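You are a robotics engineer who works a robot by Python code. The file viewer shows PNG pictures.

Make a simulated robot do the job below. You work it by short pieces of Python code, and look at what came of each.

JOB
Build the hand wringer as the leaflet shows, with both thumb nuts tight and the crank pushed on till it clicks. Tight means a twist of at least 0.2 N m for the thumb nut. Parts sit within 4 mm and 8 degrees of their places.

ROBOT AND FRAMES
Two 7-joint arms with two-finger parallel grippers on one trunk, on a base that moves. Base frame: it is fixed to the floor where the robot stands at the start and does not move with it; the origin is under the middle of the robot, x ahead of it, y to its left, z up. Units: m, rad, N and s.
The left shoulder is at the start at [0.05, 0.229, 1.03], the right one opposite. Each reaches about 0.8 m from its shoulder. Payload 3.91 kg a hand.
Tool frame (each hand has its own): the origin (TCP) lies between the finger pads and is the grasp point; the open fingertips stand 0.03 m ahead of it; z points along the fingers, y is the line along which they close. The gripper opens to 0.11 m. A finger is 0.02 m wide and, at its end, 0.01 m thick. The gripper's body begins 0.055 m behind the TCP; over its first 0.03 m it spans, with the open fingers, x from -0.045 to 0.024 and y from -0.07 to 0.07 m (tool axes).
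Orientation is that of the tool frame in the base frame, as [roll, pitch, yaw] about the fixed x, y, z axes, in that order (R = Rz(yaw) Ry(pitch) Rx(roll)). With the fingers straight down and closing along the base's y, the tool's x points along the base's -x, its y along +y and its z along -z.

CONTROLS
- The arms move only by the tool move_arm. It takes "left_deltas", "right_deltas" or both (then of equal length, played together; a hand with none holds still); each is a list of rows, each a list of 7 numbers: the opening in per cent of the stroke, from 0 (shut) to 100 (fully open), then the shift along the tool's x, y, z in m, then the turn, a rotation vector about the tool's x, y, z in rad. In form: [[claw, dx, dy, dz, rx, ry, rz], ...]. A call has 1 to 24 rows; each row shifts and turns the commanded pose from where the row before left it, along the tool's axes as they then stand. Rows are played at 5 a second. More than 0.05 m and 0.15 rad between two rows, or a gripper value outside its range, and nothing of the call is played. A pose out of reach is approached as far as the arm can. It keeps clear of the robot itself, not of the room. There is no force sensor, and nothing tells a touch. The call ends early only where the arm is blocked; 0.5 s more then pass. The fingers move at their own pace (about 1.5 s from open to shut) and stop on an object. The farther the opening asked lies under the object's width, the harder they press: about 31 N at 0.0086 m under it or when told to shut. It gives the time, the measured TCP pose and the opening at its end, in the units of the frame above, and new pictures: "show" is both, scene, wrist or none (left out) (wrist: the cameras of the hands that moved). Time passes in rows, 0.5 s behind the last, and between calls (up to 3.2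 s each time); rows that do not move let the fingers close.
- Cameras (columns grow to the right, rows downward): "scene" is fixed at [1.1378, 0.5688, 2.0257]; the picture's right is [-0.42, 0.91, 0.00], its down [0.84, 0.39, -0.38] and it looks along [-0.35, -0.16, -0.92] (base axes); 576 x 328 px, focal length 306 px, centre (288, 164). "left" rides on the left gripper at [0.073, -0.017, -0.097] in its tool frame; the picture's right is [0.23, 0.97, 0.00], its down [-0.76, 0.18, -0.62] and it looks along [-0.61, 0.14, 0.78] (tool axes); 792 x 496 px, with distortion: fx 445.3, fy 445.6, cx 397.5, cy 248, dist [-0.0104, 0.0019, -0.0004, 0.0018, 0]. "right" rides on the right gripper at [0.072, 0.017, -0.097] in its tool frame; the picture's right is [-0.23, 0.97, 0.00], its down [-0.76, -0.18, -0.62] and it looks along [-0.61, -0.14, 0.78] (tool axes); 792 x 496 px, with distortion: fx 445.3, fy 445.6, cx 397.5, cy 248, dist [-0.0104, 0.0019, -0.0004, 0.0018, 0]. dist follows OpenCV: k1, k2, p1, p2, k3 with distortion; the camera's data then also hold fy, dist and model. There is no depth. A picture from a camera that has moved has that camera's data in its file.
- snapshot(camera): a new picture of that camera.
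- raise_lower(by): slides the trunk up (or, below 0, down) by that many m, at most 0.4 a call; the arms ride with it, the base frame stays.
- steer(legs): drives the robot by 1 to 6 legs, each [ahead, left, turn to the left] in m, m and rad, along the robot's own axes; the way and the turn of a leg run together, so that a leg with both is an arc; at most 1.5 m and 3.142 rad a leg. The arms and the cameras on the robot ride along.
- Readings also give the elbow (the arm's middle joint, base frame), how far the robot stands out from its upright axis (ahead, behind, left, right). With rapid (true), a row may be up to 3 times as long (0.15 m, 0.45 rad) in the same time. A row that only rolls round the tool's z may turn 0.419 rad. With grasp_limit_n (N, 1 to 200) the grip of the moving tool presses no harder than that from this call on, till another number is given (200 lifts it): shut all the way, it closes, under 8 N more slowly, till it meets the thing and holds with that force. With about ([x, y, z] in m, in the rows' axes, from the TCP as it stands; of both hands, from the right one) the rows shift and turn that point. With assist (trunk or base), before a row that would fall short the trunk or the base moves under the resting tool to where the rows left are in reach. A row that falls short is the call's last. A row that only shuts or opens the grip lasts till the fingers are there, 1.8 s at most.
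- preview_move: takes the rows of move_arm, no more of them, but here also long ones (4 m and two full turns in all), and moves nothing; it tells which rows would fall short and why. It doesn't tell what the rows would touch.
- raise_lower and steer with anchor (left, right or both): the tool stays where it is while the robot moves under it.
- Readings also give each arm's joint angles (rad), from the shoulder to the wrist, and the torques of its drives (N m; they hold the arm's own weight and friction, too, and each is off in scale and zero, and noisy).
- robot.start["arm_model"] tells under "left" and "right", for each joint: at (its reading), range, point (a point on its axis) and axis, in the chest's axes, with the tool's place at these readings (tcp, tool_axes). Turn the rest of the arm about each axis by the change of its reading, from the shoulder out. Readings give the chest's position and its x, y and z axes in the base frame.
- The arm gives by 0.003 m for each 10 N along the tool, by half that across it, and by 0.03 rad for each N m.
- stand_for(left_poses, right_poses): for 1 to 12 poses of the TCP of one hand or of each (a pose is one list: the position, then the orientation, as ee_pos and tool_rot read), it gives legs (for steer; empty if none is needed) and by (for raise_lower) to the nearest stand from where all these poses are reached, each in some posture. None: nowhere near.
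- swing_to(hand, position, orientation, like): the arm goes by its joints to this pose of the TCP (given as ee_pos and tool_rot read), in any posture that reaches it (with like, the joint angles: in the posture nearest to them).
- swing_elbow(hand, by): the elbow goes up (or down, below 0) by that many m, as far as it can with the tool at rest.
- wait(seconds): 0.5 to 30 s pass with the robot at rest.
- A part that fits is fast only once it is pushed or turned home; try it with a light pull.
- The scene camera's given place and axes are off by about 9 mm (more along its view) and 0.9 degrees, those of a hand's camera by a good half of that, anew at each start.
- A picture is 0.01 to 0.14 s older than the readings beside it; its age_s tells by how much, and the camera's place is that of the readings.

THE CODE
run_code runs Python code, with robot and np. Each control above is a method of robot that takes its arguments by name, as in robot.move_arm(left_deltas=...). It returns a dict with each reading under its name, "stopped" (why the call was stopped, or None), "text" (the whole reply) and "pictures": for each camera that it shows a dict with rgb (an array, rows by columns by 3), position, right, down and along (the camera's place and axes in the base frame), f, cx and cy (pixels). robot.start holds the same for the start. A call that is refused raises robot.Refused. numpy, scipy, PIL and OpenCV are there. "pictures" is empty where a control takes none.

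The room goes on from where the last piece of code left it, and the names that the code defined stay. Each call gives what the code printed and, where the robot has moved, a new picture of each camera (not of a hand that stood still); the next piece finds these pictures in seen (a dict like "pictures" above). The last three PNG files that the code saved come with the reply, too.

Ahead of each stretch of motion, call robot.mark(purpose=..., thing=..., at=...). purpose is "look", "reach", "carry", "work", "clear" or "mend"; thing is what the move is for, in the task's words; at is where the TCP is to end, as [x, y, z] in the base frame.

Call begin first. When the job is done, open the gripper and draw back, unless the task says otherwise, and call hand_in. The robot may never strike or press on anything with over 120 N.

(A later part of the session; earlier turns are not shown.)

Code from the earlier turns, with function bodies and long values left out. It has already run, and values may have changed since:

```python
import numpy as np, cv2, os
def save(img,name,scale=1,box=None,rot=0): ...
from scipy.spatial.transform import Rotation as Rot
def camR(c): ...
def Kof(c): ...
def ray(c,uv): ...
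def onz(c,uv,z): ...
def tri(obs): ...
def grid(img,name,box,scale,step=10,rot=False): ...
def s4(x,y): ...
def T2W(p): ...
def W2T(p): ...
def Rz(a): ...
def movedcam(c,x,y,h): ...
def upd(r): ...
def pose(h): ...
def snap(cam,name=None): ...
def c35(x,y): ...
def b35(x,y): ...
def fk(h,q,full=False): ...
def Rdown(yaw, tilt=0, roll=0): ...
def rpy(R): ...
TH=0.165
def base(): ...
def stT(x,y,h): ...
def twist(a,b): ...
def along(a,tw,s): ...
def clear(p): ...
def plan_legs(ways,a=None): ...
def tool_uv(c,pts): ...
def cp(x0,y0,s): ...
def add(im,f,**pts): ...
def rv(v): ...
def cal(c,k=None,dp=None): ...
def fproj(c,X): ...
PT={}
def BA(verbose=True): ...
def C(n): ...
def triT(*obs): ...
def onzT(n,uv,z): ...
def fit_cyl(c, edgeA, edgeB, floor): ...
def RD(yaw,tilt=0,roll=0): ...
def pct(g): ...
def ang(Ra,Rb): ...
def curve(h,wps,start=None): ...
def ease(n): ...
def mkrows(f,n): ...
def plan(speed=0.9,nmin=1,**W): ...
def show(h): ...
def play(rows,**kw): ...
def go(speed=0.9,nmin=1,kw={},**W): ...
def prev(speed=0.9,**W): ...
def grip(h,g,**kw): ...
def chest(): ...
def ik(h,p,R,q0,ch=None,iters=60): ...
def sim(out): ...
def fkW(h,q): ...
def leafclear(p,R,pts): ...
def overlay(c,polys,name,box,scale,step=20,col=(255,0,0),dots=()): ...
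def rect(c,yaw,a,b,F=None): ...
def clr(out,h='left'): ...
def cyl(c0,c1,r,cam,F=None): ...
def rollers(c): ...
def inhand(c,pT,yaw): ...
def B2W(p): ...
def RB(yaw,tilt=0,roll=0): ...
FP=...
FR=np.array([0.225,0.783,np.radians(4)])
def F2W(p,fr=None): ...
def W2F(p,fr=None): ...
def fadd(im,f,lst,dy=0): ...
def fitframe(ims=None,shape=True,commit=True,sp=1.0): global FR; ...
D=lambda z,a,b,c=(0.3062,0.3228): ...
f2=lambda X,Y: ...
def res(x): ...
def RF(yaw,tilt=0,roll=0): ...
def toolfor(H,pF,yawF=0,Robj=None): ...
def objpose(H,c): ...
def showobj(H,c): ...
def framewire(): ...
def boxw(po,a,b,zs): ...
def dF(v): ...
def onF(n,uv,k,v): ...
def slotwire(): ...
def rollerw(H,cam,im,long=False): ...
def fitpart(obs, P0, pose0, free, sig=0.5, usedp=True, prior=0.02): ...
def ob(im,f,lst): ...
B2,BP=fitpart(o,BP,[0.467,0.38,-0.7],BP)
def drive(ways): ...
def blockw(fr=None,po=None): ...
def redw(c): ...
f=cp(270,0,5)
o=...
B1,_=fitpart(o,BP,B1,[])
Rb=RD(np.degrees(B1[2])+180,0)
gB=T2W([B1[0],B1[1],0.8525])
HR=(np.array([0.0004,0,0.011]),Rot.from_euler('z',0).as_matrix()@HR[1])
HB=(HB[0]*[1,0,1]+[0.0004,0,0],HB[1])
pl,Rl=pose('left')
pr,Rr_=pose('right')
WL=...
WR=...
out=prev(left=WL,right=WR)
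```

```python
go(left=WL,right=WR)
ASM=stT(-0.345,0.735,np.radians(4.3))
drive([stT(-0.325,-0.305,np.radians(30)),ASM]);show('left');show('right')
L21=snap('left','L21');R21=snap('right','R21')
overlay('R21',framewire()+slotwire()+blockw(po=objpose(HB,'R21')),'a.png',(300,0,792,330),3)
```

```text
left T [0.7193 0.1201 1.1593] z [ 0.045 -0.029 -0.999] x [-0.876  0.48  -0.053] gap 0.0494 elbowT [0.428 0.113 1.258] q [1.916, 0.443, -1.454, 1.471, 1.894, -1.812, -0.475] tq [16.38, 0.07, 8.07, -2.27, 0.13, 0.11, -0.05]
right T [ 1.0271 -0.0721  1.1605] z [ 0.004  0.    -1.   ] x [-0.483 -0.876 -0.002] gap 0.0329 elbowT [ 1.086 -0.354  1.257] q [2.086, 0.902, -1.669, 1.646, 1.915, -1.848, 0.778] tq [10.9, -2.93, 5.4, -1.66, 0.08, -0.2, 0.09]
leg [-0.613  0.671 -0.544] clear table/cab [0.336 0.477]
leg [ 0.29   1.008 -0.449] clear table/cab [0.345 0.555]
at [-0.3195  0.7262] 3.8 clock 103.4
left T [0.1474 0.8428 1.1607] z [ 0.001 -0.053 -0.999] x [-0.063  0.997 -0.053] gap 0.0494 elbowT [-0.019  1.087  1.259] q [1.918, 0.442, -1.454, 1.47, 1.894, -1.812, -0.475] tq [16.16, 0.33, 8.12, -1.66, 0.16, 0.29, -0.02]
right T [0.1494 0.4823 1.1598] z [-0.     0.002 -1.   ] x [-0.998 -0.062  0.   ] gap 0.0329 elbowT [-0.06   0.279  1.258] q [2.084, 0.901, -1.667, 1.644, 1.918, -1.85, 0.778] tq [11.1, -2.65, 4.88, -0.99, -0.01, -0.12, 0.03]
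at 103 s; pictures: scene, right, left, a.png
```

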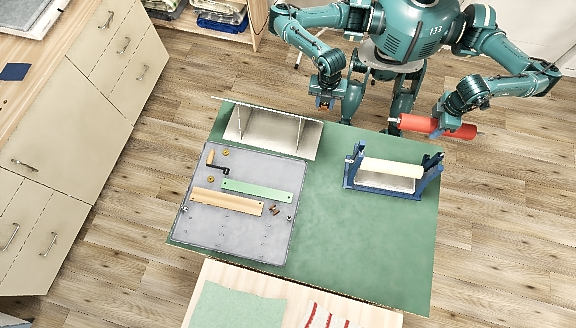

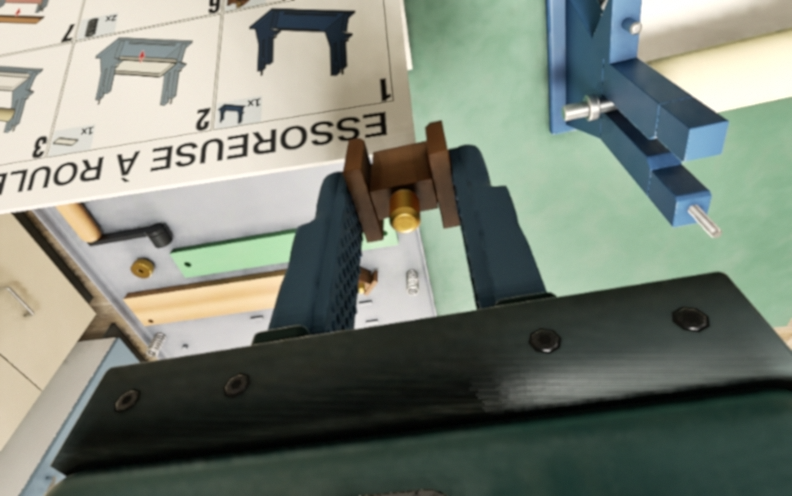

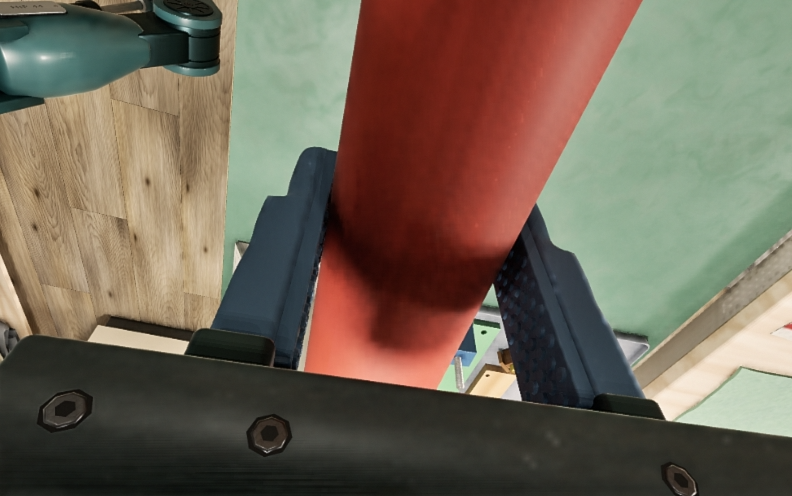

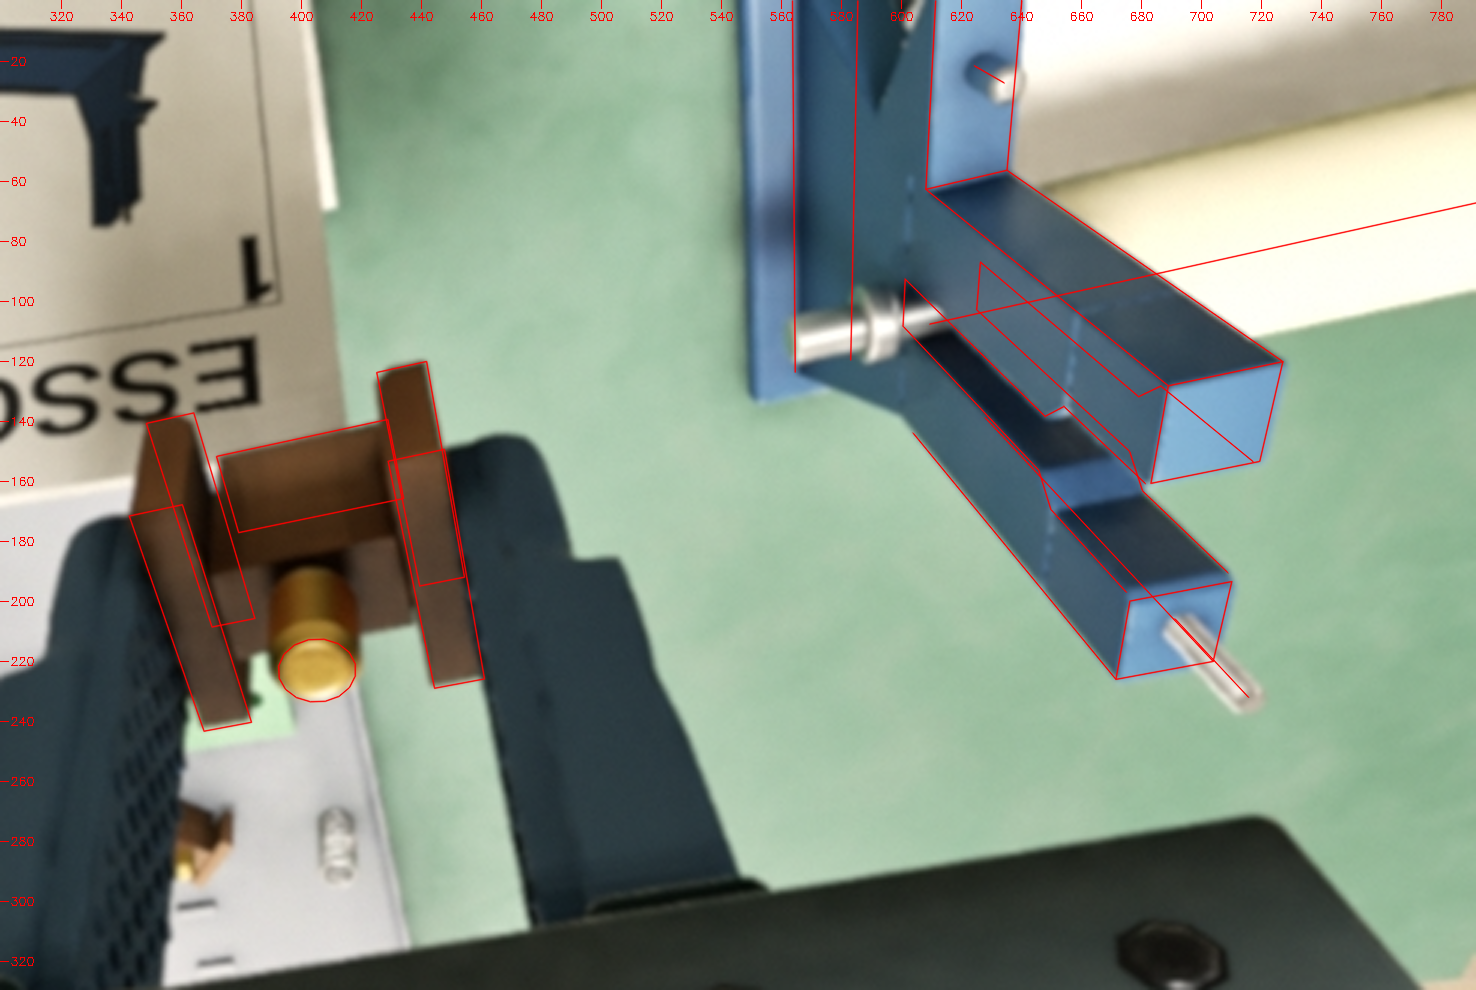

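```python
q1,RRp=toolfor(HR,[0,0,1.12],180);q2,_=toolfor(HR,[0,0,1.056],180)
go(0.8,left=[(q1,RRp),(q2,RRp)]);showobj(HR,'left')
L22=snap('left','L22');R22=snap('right','R22')
def rollerw2(H,cam,im):
    o,Ro=objpose(H,im);F=lambda v:o+Ro@np.array(v,float)
    return cyl([0,-.115,0],[0,.115,0],.025,cam,F)+sum([cyl([0,s*.122,0],[0,s*.151,0],.006,cam,F)+cyl([0,s*.115,0],[0,s*.122,0],.011,cam,F) for s in(1,-1)],[])
overlay('R22',framewire()+rollerw2(HR,C('R22'),'L22'),'a.png',(600,90,792,280),7,10)
```

```text
left T [0.2152 0.7772 1.0672] z [ 0.007 -0.051 -0.999] x [-0.071  0.996 -0.051] gap 0.0494 elbowT [0.023 1.012 1.216] q [1.747, 0.185, -1.534, 1.162, 1.728, -1.66, -0.572] tq [18.07, 0.49, 7.51, -0.83, 0.02, 0.27, 0.02]
obj F [-0.0013 -0.0019  1.0562] rpy deg [  0.11  -0.06 179.95]
at 106 s; pictures: scene, left, a.png
```

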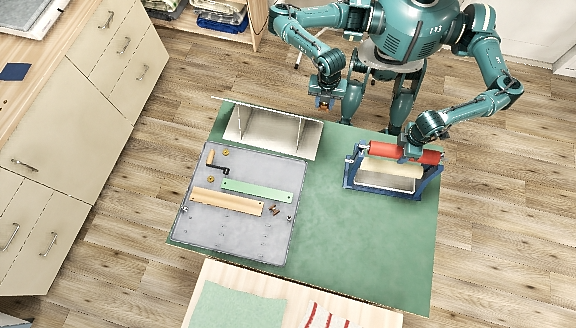

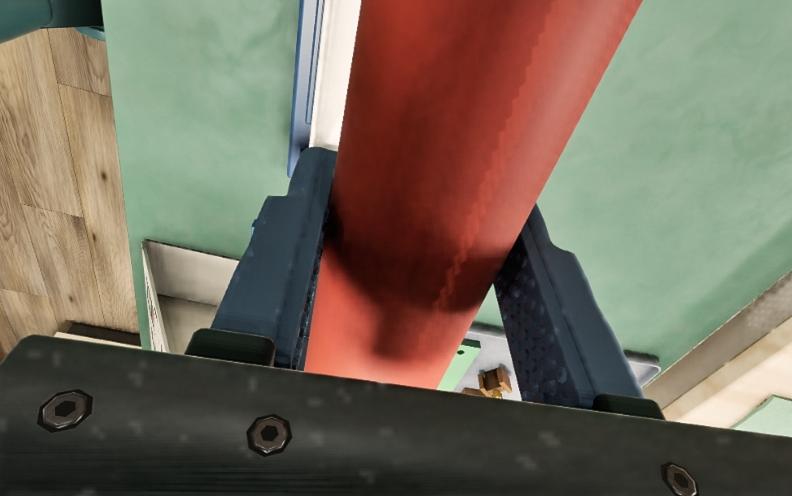

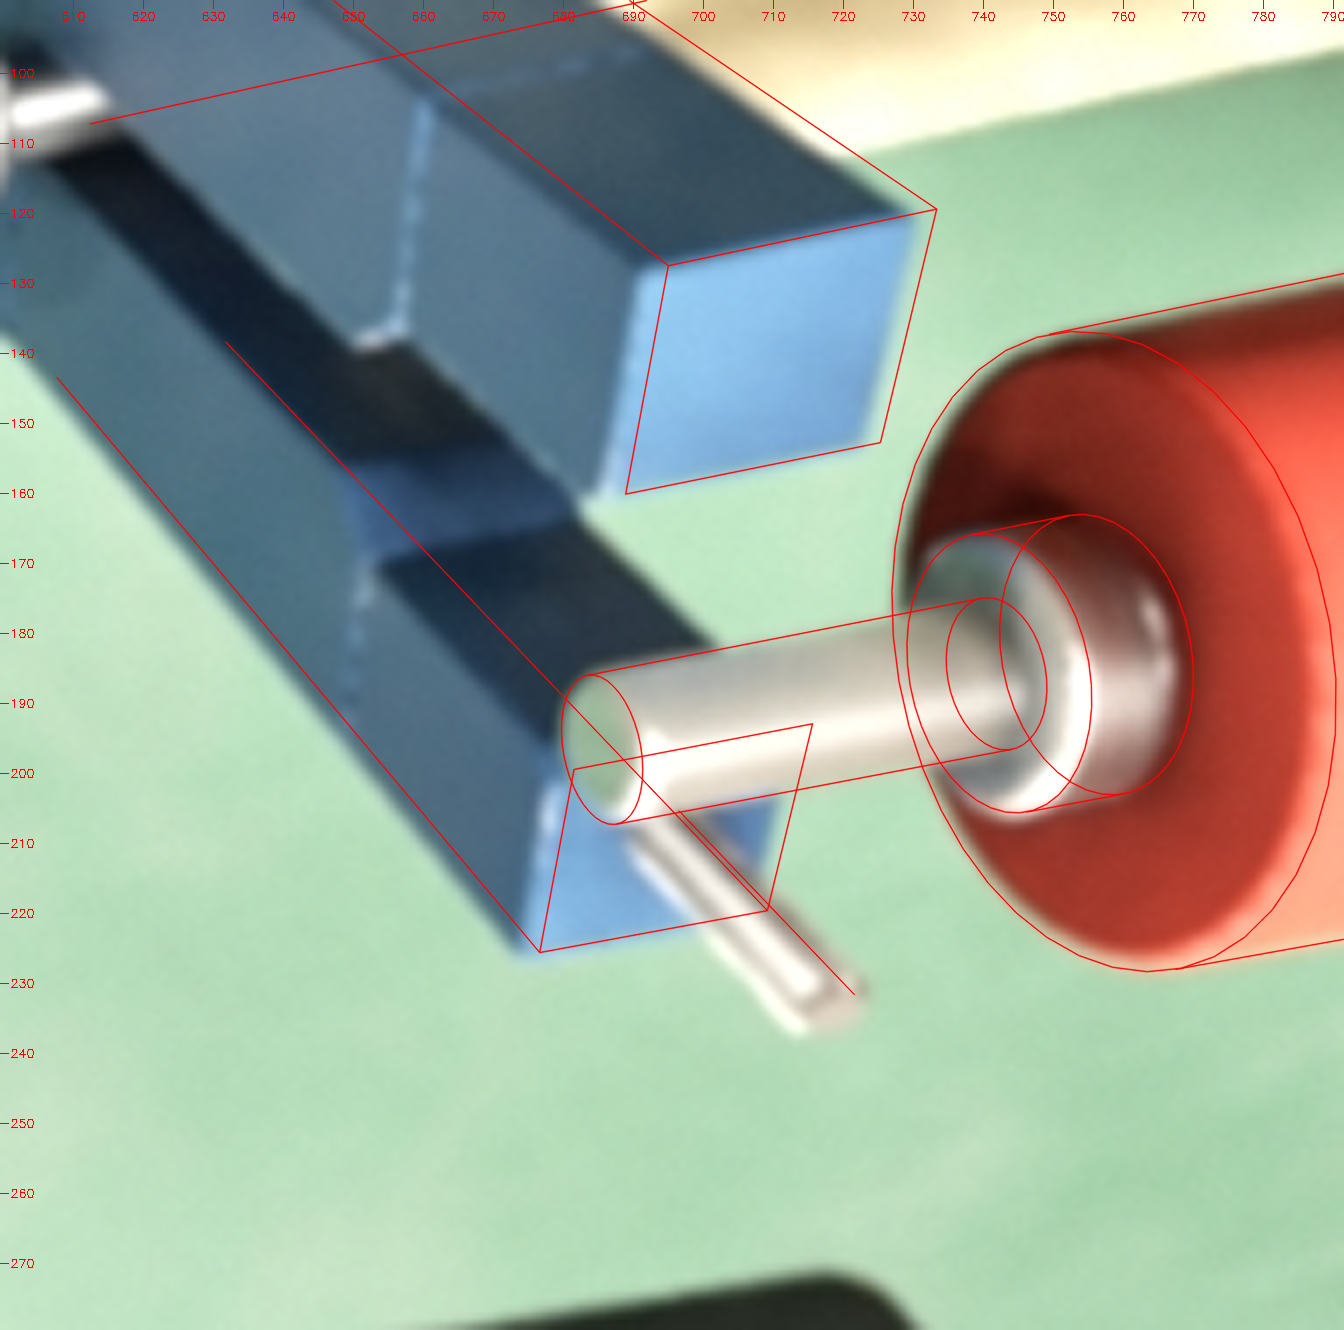

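```python
p,R=pose('left')
go(0.4,left=[(p+dF([0.0006,0.0005,-0.03]),R),(p+dF([0.0006,0.0005,-0.0872]),R)]);showobj(HR,'left')
L23=snap('left','L23');R23=snap('right','R23')
overlay('R23',framewire()+rollerw2(HR,C('R23'),'L23'),'a.png',(540,50,792,250),5.5,10)
```

```text
left T [0.2159 0.7777 0.9808] z [ 0.007 -0.049 -0.999] x [-0.071  0.996 -0.049] gap 0.0494 elbowT [0.019 1.02  1.175] q [1.623, 0.206, -1.62, 1.216, 1.655, -1.511, -0.555] tq [17.54, 1.29, 6.66, -1.1, -0.1, -0.41, 0.01]
obj F [-0.0006 -0.0014  0.9698] rpy deg [ -0.    -0.06 179.95]
at 108 s; pictures: scene, left, a.png
```

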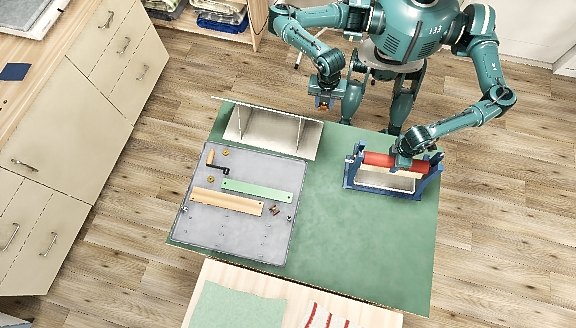

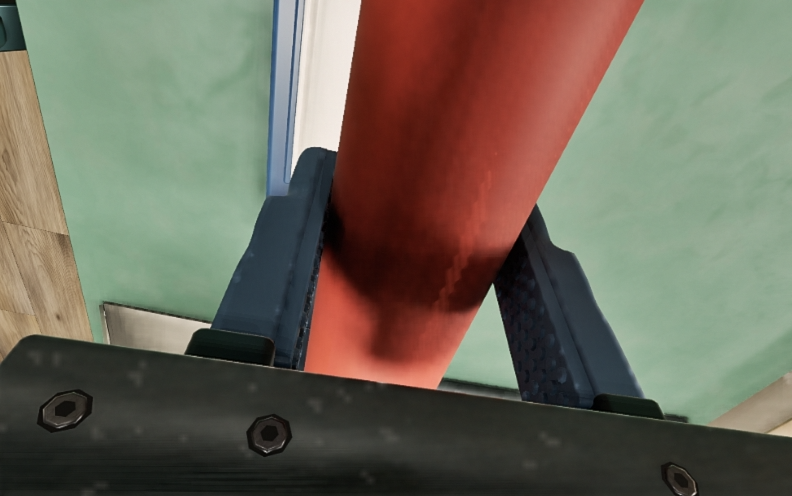

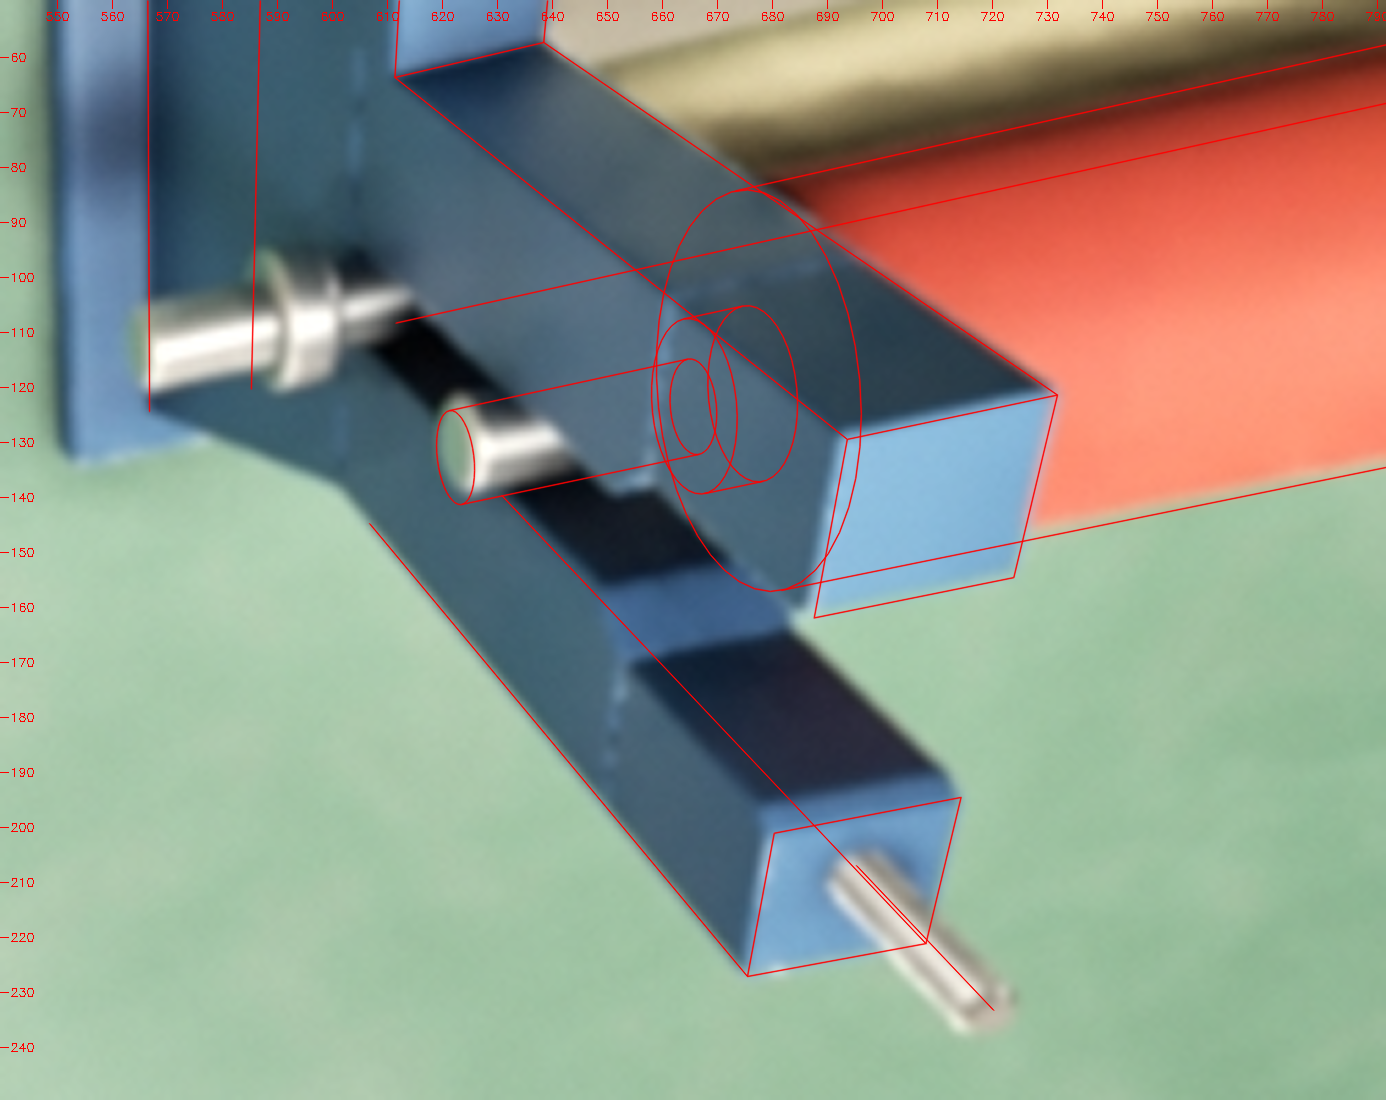

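```python
robot.mark(purpose='clear',thing='red roller',at=[float(x) for x in B2W([0.45,0.25,1.15])])
grip('left',pct(0.066))
p,R=pose('left')
go(left=[(p+[0,0,0.07],R),(F2W([-0.02,0.03,1.13]),R),(B2W([0.46,0.24,1.15]),RB(-85,0),pct(0.05))])
YM=(FP['yi']+FP['yo'])/2
b1,RBp=toolfor(HB,[0,-YM,1.085]);b2,_=toolfor(HB,[0,-YM,1.0375])
robot.mark(purpose='carry',thing='bearing block',at=[float(x) for x in toolfor(HB,[0,-YM,0.978])[0]])
go(0.7,right=[(b1,RBp),(b2,RBp)]);showobj(HB,'right')
R24=snap('right','R24');L24=snap('left','L24')
overlay('R24',framewire()+blockw(po=objpose(HB,'R24')),'a.png',(290,0,510,330),4.5,10)
grid(R24['rgb'],'b.png',(290,0,510,330),4.5,10)
```

```text
left T [0.215  0.7795 0.9806] z [ 0.005 -0.049 -0.999] x [-0.071  0.996 -0.049] gap 0.0662 elbowT [0.021 1.021 1.177] q [1.621, 0.208, -1.62, 1.216, 1.653, -1.511, -0.557] tq [14.47, -0.11, 5.48, -0.41, 0.0, 0.21, -0.01]
left T [0.1237 0.9966 1.1505] z [ 0.01  -0.003 -1.   ] x [-0.153  0.988 -0.005] gap 0.051 elbowT [-0.096  1.185  1.249] q [1.988, 0.843, -1.564, 1.644, 1.874, -1.855, -0.634] tq [10.9, -2.55, 5.75, -1.92, -0.03, 0.03, 0.02]
right T [0.2281 0.6447 1.0858] z [-0.002  0.    -1.   ] x [-0.998 -0.07   0.002] gap 0.0329 elbowT [0.035 0.417 1.248] q [1.88, 0.386, -1.7, 1.262, 1.848, -1.651, 0.859] tq [14.89, 0.89, 5.15, -0.81, 0.06, -0.07, 0.06]
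obj F [ 0.0014 -0.1348  1.0374] rpy deg [ 0.07  0.11 -0.15]
at 114 s; pictures: scene, right, left, a.png, b.png
```

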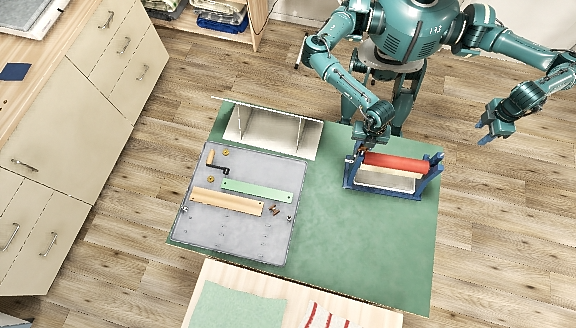

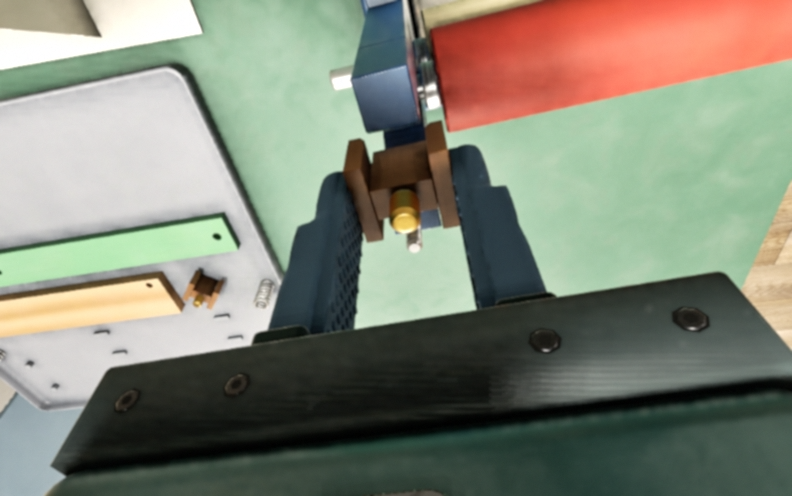

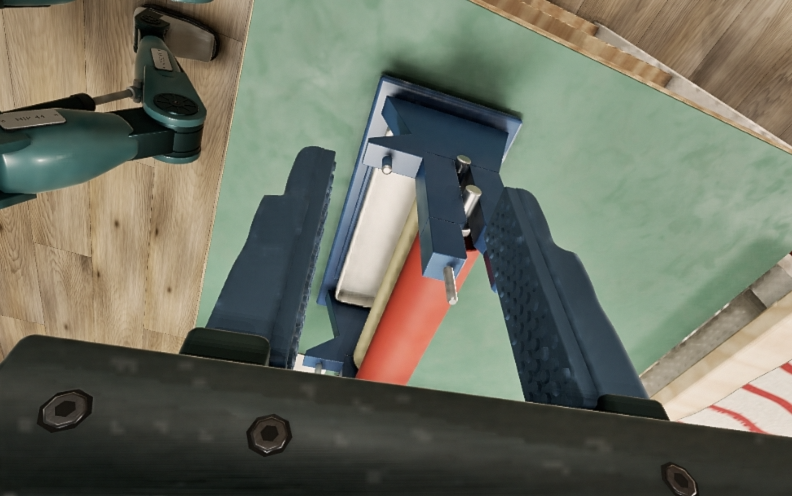

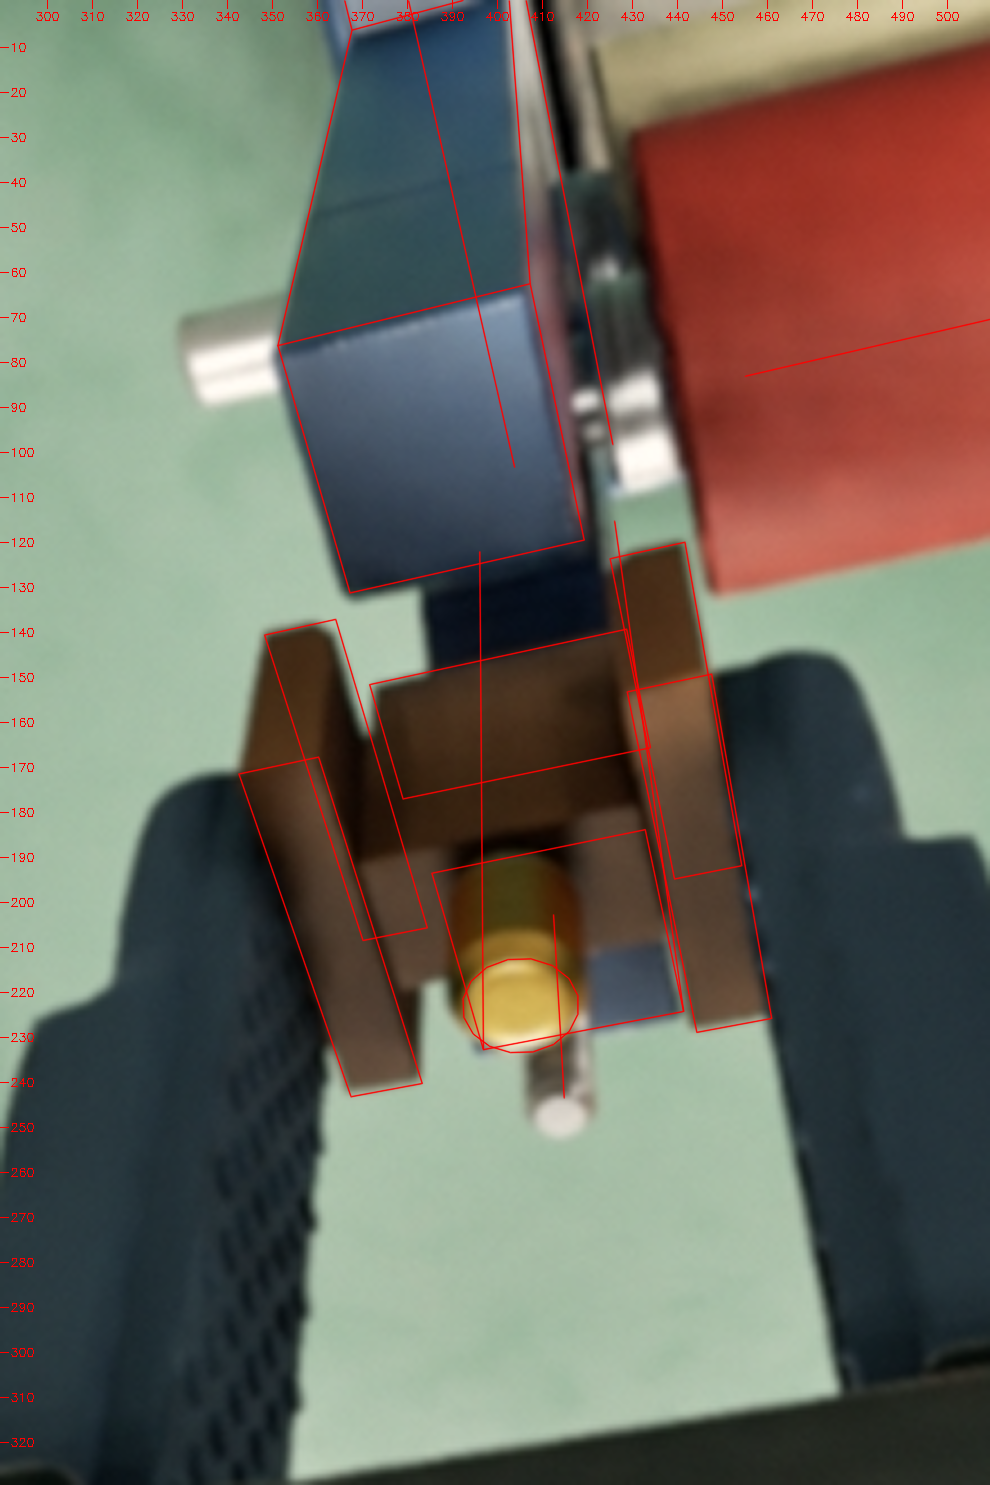

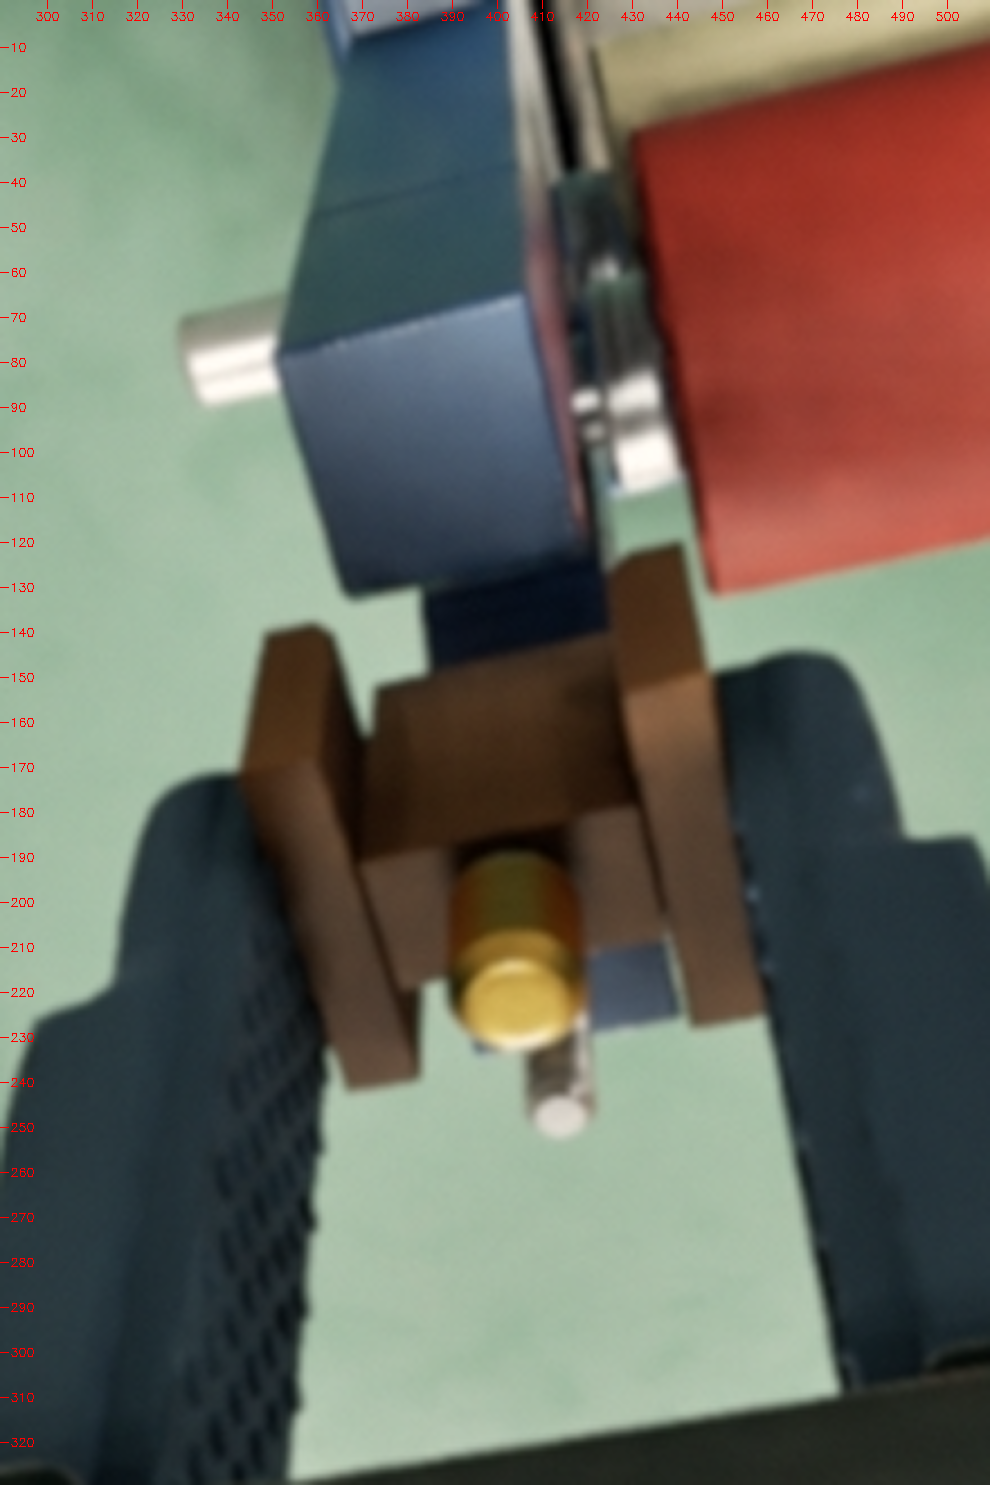

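```python
p,R=pose('right')
go(0.3,right=[(p+dF([-0.001,-0.0006,-0.004]),R),(p+dF([-0.001,-0.0006,-0.060]),R)]);showobj(HB,'right')
R25=snap('right','R25')
overlay('R25',framewire()+blockw(po=objpose(HB,'R25')),'a.png',(250,0,550,360),4,10)
```

```text
right T [0.2264 0.6447 1.0251] z [-0.002 -0.001 -1.   ] x [-0.997 -0.072  0.002] gap 0.0329 elbowT [0.038 0.409 1.22 ] q [1.794, 0.415, -1.751, 1.337, 1.787, -1.534, 0.892] tq [14.19, -0.5, 4.7, -0.24, 0.59, -0.46, 0.06]
obj F [-0.0003 -0.1347  0.9767] rpy deg [ 0.    0.11 -0.04]
at 116 s; pictures: scene, right, a.png
```

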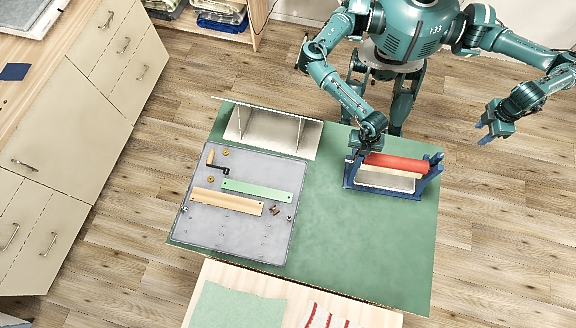

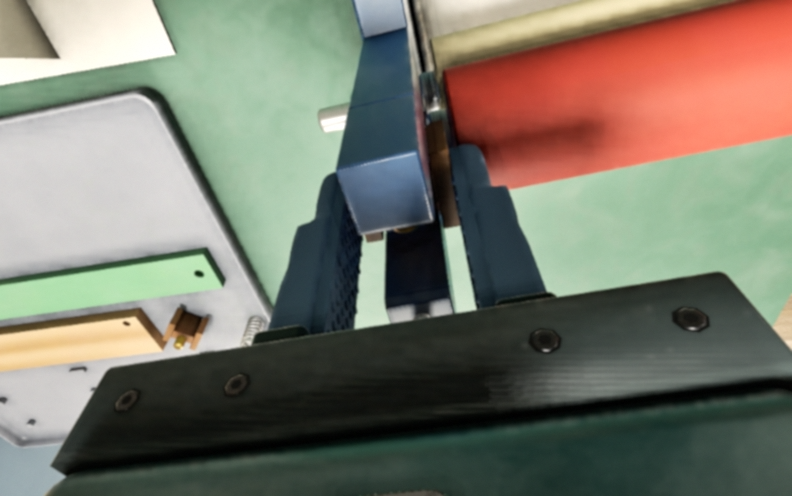

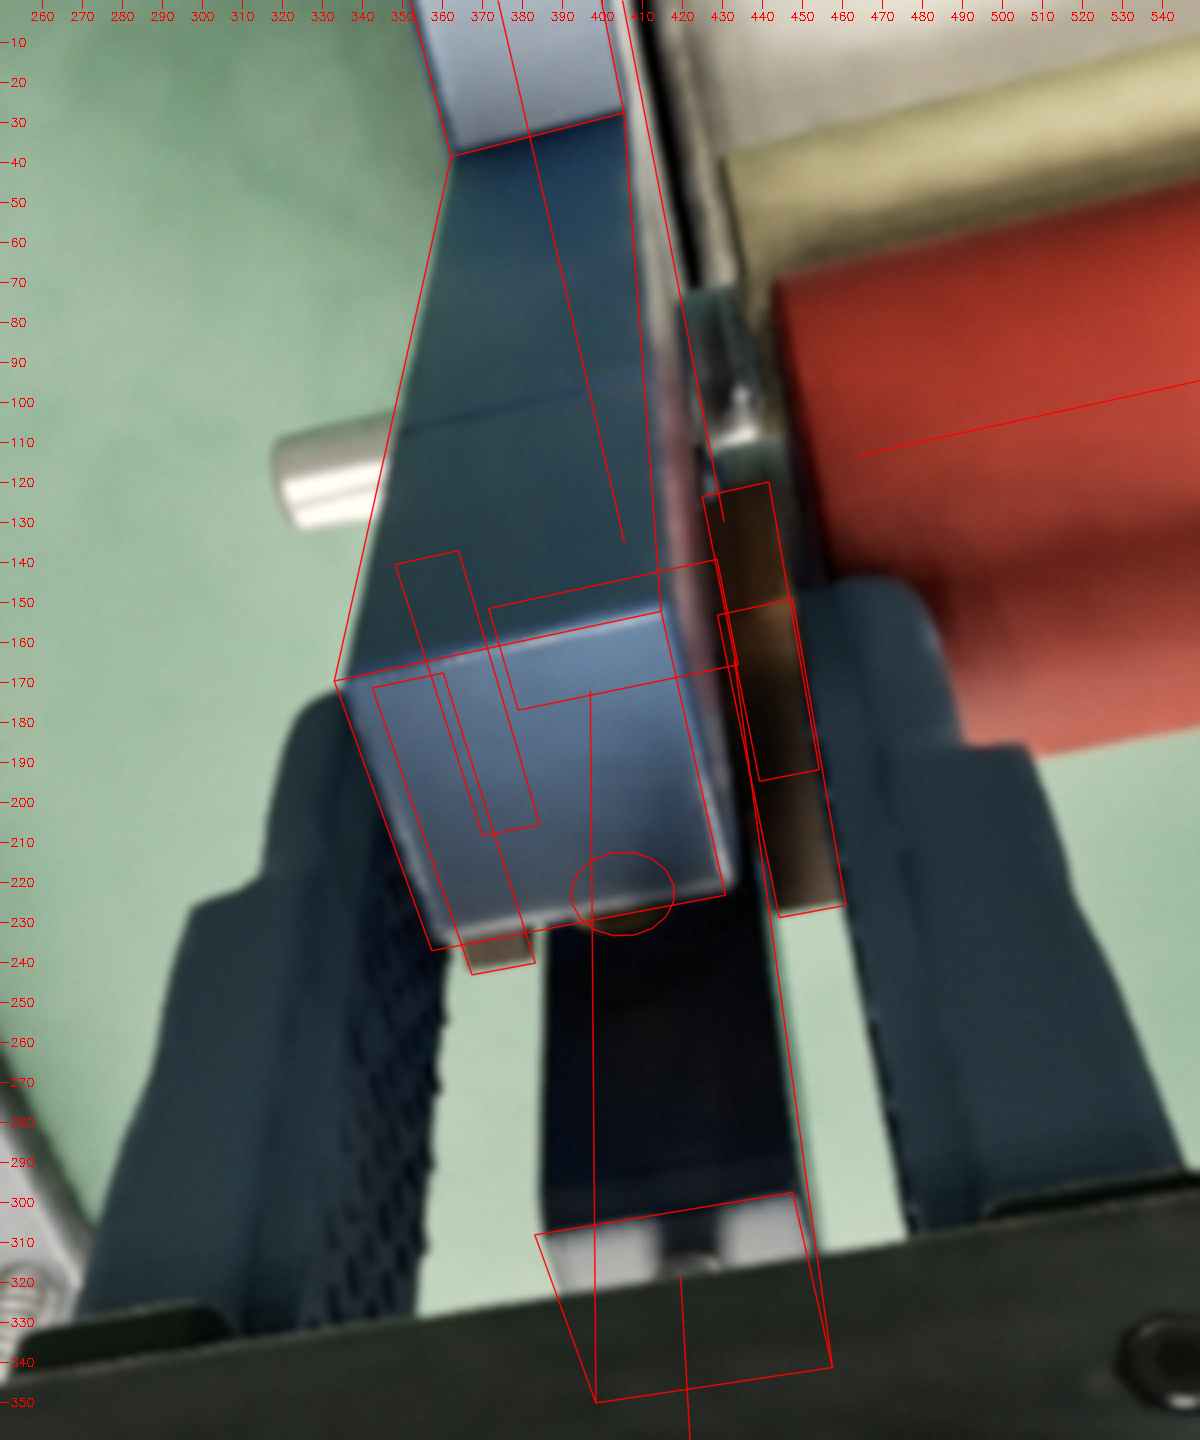

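```python
robot.mark(purpose='clear',thing='bearing block',at=[float(x) for x in B2W([0.43,-0.06,1.14])])
grip('right',pct(0.043))
p,R=pose('right')
go(right=[(p+[0,0,0.06],R),(p+dF([-0.02,0.005,0.10]),R),(B2W([0.43,-0.06,1.14]),RB(20,0),pct(0.04))])
R26=snap('right','R26')
robot.mark(purpose='reach',thing='second bearing block (left hand), spring (right hand)',at=[float(x) for x in T2W([B2[0],B2[1],0.853])])
def trip(mid,end):
    drive([mid]);drive([end])
trip(stT(-0.34,-0.31,np.radians(26)),stT(0.43,-0.342,np.radians(48)))
show('left');show('right')
L27=snap('left','L27');R27=snap('right','R27')
overlay('R26',framewire()+blockw(po=(F2W([0,-YM,0.9745]),Rz(TH+FR[2]))),'a.png',(0,0,792,330),2)
```

```text
right T [0.2242 0.6431 1.0252] z [ 0.    -0.001 -1.   ] x [-0.997 -0.072  0.   ] gap 0.0431 elbowT [0.037 0.406 1.222] q [1.792, 0.419, -1.751, 1.346, 1.787, -1.532, 0.895] tq [14.45, -0.08, 5.37, -1.05, 0.11, -0.1, 0.02]
right T [0.114  0.6963 1.1422] z [ 0.002 -0.006 -1.   ] x [-0.914 -0.406  0.001] gap 0.0402 elbowT [0.023 0.417 1.286] q [2.005, 0.389, -1.581, 1.607, 1.979, -1.712, 0.89] tq [12.67, 0.83, 5.15, -1.95, 0.15, -0.17, -0.04]
leg [-0.288 -1.002  0.388] clear table/cab [0.319 0.55 ]
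at [-0.3319 -0.3106] 26.9 clock 127.0
leg [ 0.589 -0.491  0.369] clear table/cab [0.342 0.497]
at [ 0.438  -0.3662] 46.8 clock 132.3
left T [0.5717 0.1323 1.1498] z [ 0.005  0.005 -1.   ] x [-0.789  0.614 -0.001] gap 0.051 elbowT [0.284 0.121 1.25 ] q [1.984, 0.841, -1.564, 1.642, 1.873, -1.855, -0.632] tq [11.26, -1.68, 5.59, -1.41, 0.05, 0.09, -0.02]
right T [ 0.7714 -0.0922  1.1419] z [ 0.002 -0.004 -1.   ] x [-0.39  -0.921  0.003] gap 0.0402 elbowT [ 0.895 -0.362  1.284] q [2.005, 0.389, -1.581, 1.606, 1.981, -1.712, 0.888] tq [12.54, 0.94, 5.06, -1.67, 0.08, -0.05, 0.03]
at 132 s; pictures: scene, right, left, a.png
```

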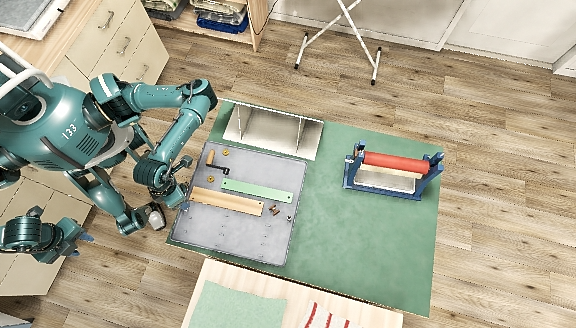

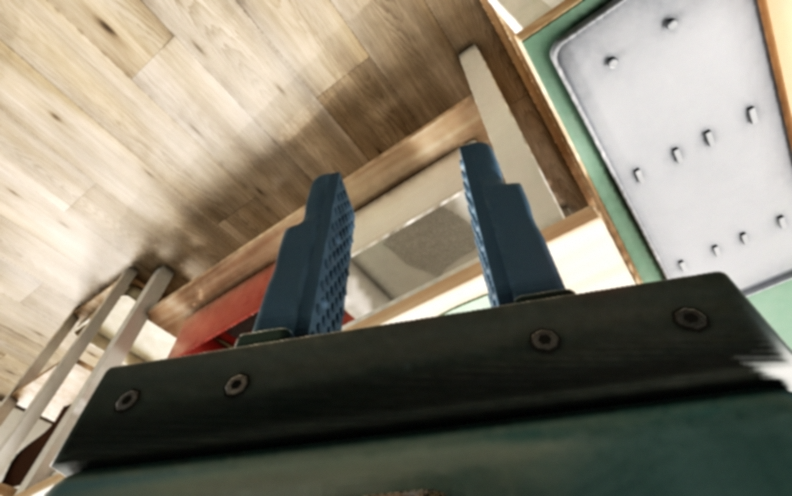

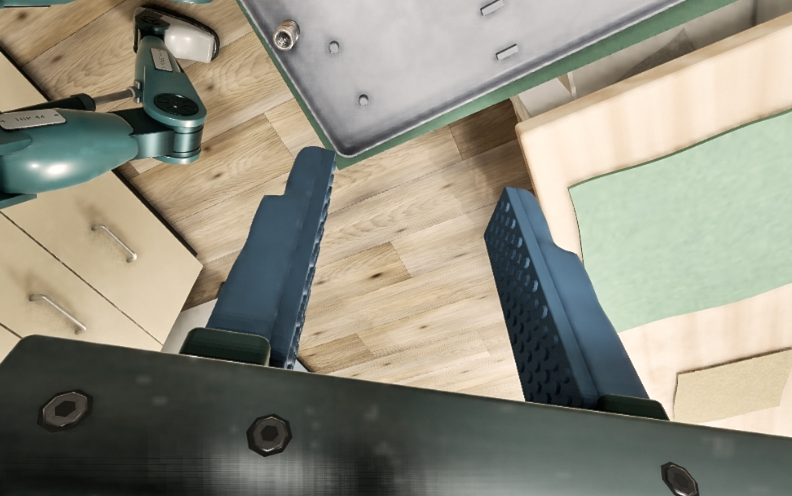

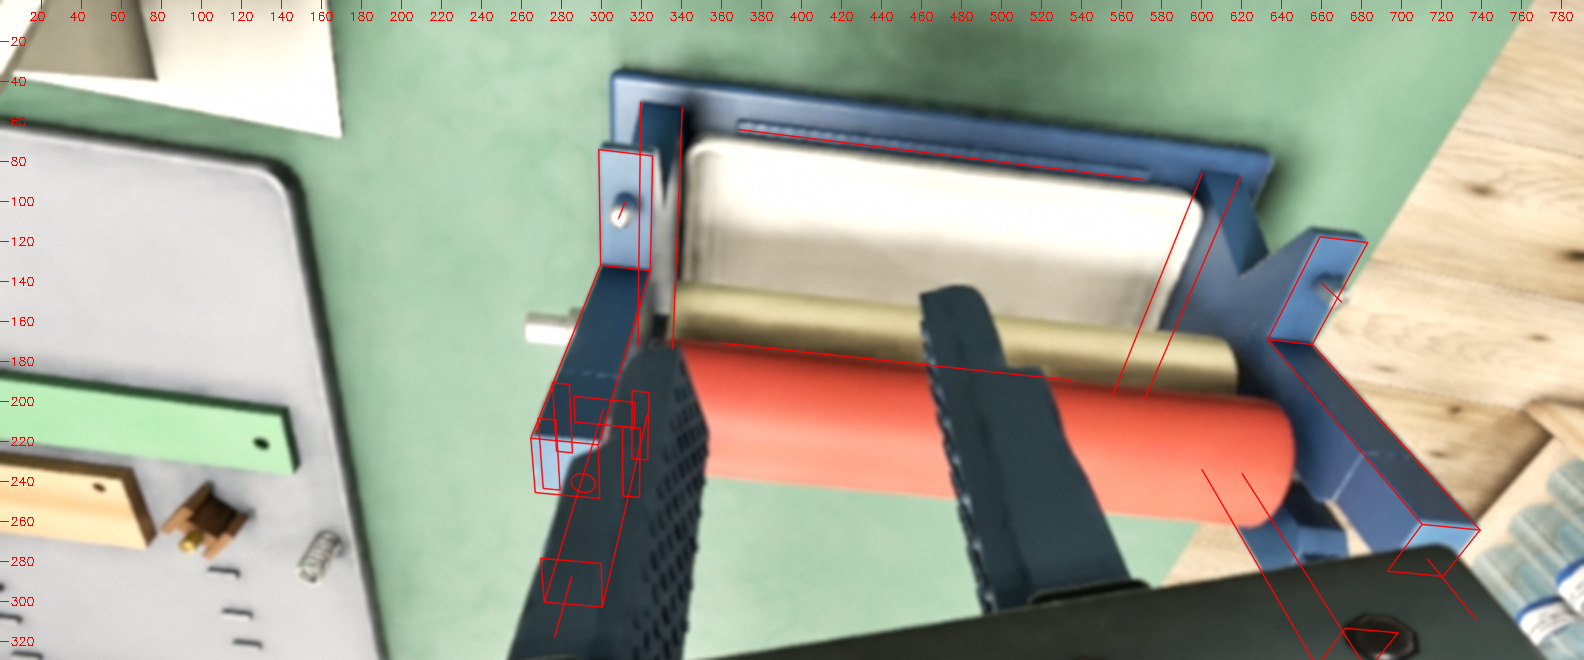

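```python
S1p=np.array([0.549,0.033]);S2p=np.array([0.4851,0.4468])
Rb=RD(np.degrees(B2[2]),0);gB=T2W([B2[0],B2[1],0.8525])
Rs=RD(80,0);gS=T2W([*S1p,0.8585])
WL=[(T2W([0.50,0.30,1.04]),Rb,pct(0.05)),(gB+[0,0,0.045],Rb,pct(0.048))]
WR=[(T2W([0.62,0.0,1.02]),Rs,pct(0.036)),(gS+[0,0,0.04],Rs,pct(0.034))]
out=prev(0.8,left=WL+[(gB,Rb)],right=WR+[(gS,Rs)]);sim(out);print(clr(out))
```

```text
12 rows: every row is in reach
left 0 tcp [0.572 0.132 1.15 ] wr [0.571 0.131 1.34 ] el [0.284 0.121 1.249] q [ 1.98  0.84 -1.56  1.64  1.87 -1.85 -0.63] 0.0
left 3 tcp [0.534 0.221 1.107] wr [0.533 0.22  1.297] el [0.258 0.124 1.223] q [ 1.9   0.94 -1.62  1.48  1.74 -1.81 -0.94] 0.0
left 6 tcp [0.498 0.304 1.036] wr [0.498 0.304 1.226] el [0.256 0.129 1.195] q [ 1.77  0.96 -1.67  1.22  1.66 -1.67 -1.25] 0.0
left 9 tcp [0.47  0.373 0.936] wr [0.47  0.373 1.126] el [0.289 0.134 1.155] q [ 1.56  0.86 -1.7   0.83  1.66 -1.47 -1.55] 0.0001
left 12 tcp [0.466 0.38  0.852] wr [0.466 0.38  1.043] el [0.315 0.131 1.115] q [ 1.39  0.77 -1.7   0.64  1.7  -1.32 -1.65] 0.0
right 0 tcp [ 0.771 -0.092  1.142] wr [ 0.771 -0.091  1.332] el [ 0.893 -0.362  1.283] q [ 2.    0.39 -1.58  1.6   1.98 -1.71  0.89] 0.0
right 3 tcp [ 0.699 -0.045  1.096] wr [ 0.698 -0.045  1.286] el [ 0.858 -0.299  1.269] q [ 1.94  0.16 -1.61  1.54  1.93 -1.61  0.93] 0.0
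right 6 tcp [ 0.625 -0.003  1.026] wr [ 0.625 -0.003  1.216] el [ 0.808 -0.24   1.234] q [ 1.82 -0.08 -1.67  1.41  1.84 -1.49  0.91] 0.0
right 9 tcp [0.558 0.029 0.936] wr [0.558 0.029 1.126] el [ 0.746 -0.199  1.182] q [ 1.66 -0.33 -1.79  1.2   1.75 -1.37  0.93] 0.0
right 12 tcp [0.549 0.033 0.858] wr [0.549 0.033 1.049] el [ 0.727 -0.192  1.137] q [ 1.51 -0.4  -1.91  1.1   1.67 -1.26  0.91] 0.0
[0.168 0.159 0.144 0.132 0.122 0.114 0.108 0.103 0.1   0.101 0.102 0.102 0.104]
at 132 s; pictures: scene
```

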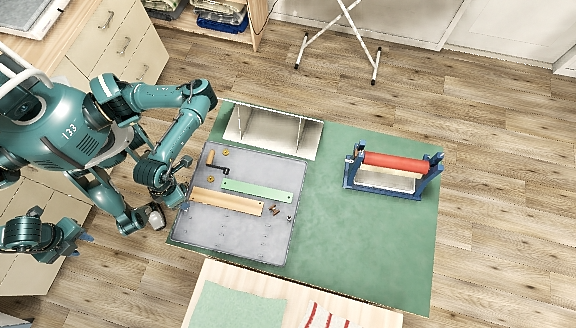

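```python
go(0.8,left=WL,right=WR)
L28=snap('left','L28');R28=snap('right','R28')
def springw(cam,xy=None,po=None,L=0.0335,r=0.0088):
    F=(lambda v:T2W([xy[0]+v[0],xy[1]+v[1],0.803+v[2]])) if po is None else (lambda v:po[0]+po[1]@np.array(v,float))
    return cyl([0,0,0],[0,0,L],r,cam,F)
overlay('L28',blockw(B2)+springw(C('L28'),S2p),'a.png',(330,20,680,260),4.5,10)
overlay('R28',springw(C('R28'),S1p),'b.png',(300,40,500,240),5,10)
```

```text
left T [0.466  0.3793 0.8979] z [-0.003 -0.006 -1.   ] x [-0.771  0.637 -0.002] gap 0.0485 elbowT [0.301 0.131 1.134] q [1.461, 0.829, -1.646, 0.74, 1.637, -1.415, -1.599] tq [13.56, 1.52, 3.74, -0.2, -0.03, 0.18, 0.04]
right T [0.5491 0.0314 0.8972] z [-0.003  0.    -1.   ] x [-0.173 -0.985  0.   ] gap 0.0339 elbowT [ 0.738 -0.193  1.159] q [1.587, -0.372, -1.845, 1.154, 1.7, -1.319, 0.93] tq [11.57, 1.07, 4.58, -0.27, -0.07, 0.0, 0.06]
at 135 s; pictures: scene, right, left, a.png, b.png
```

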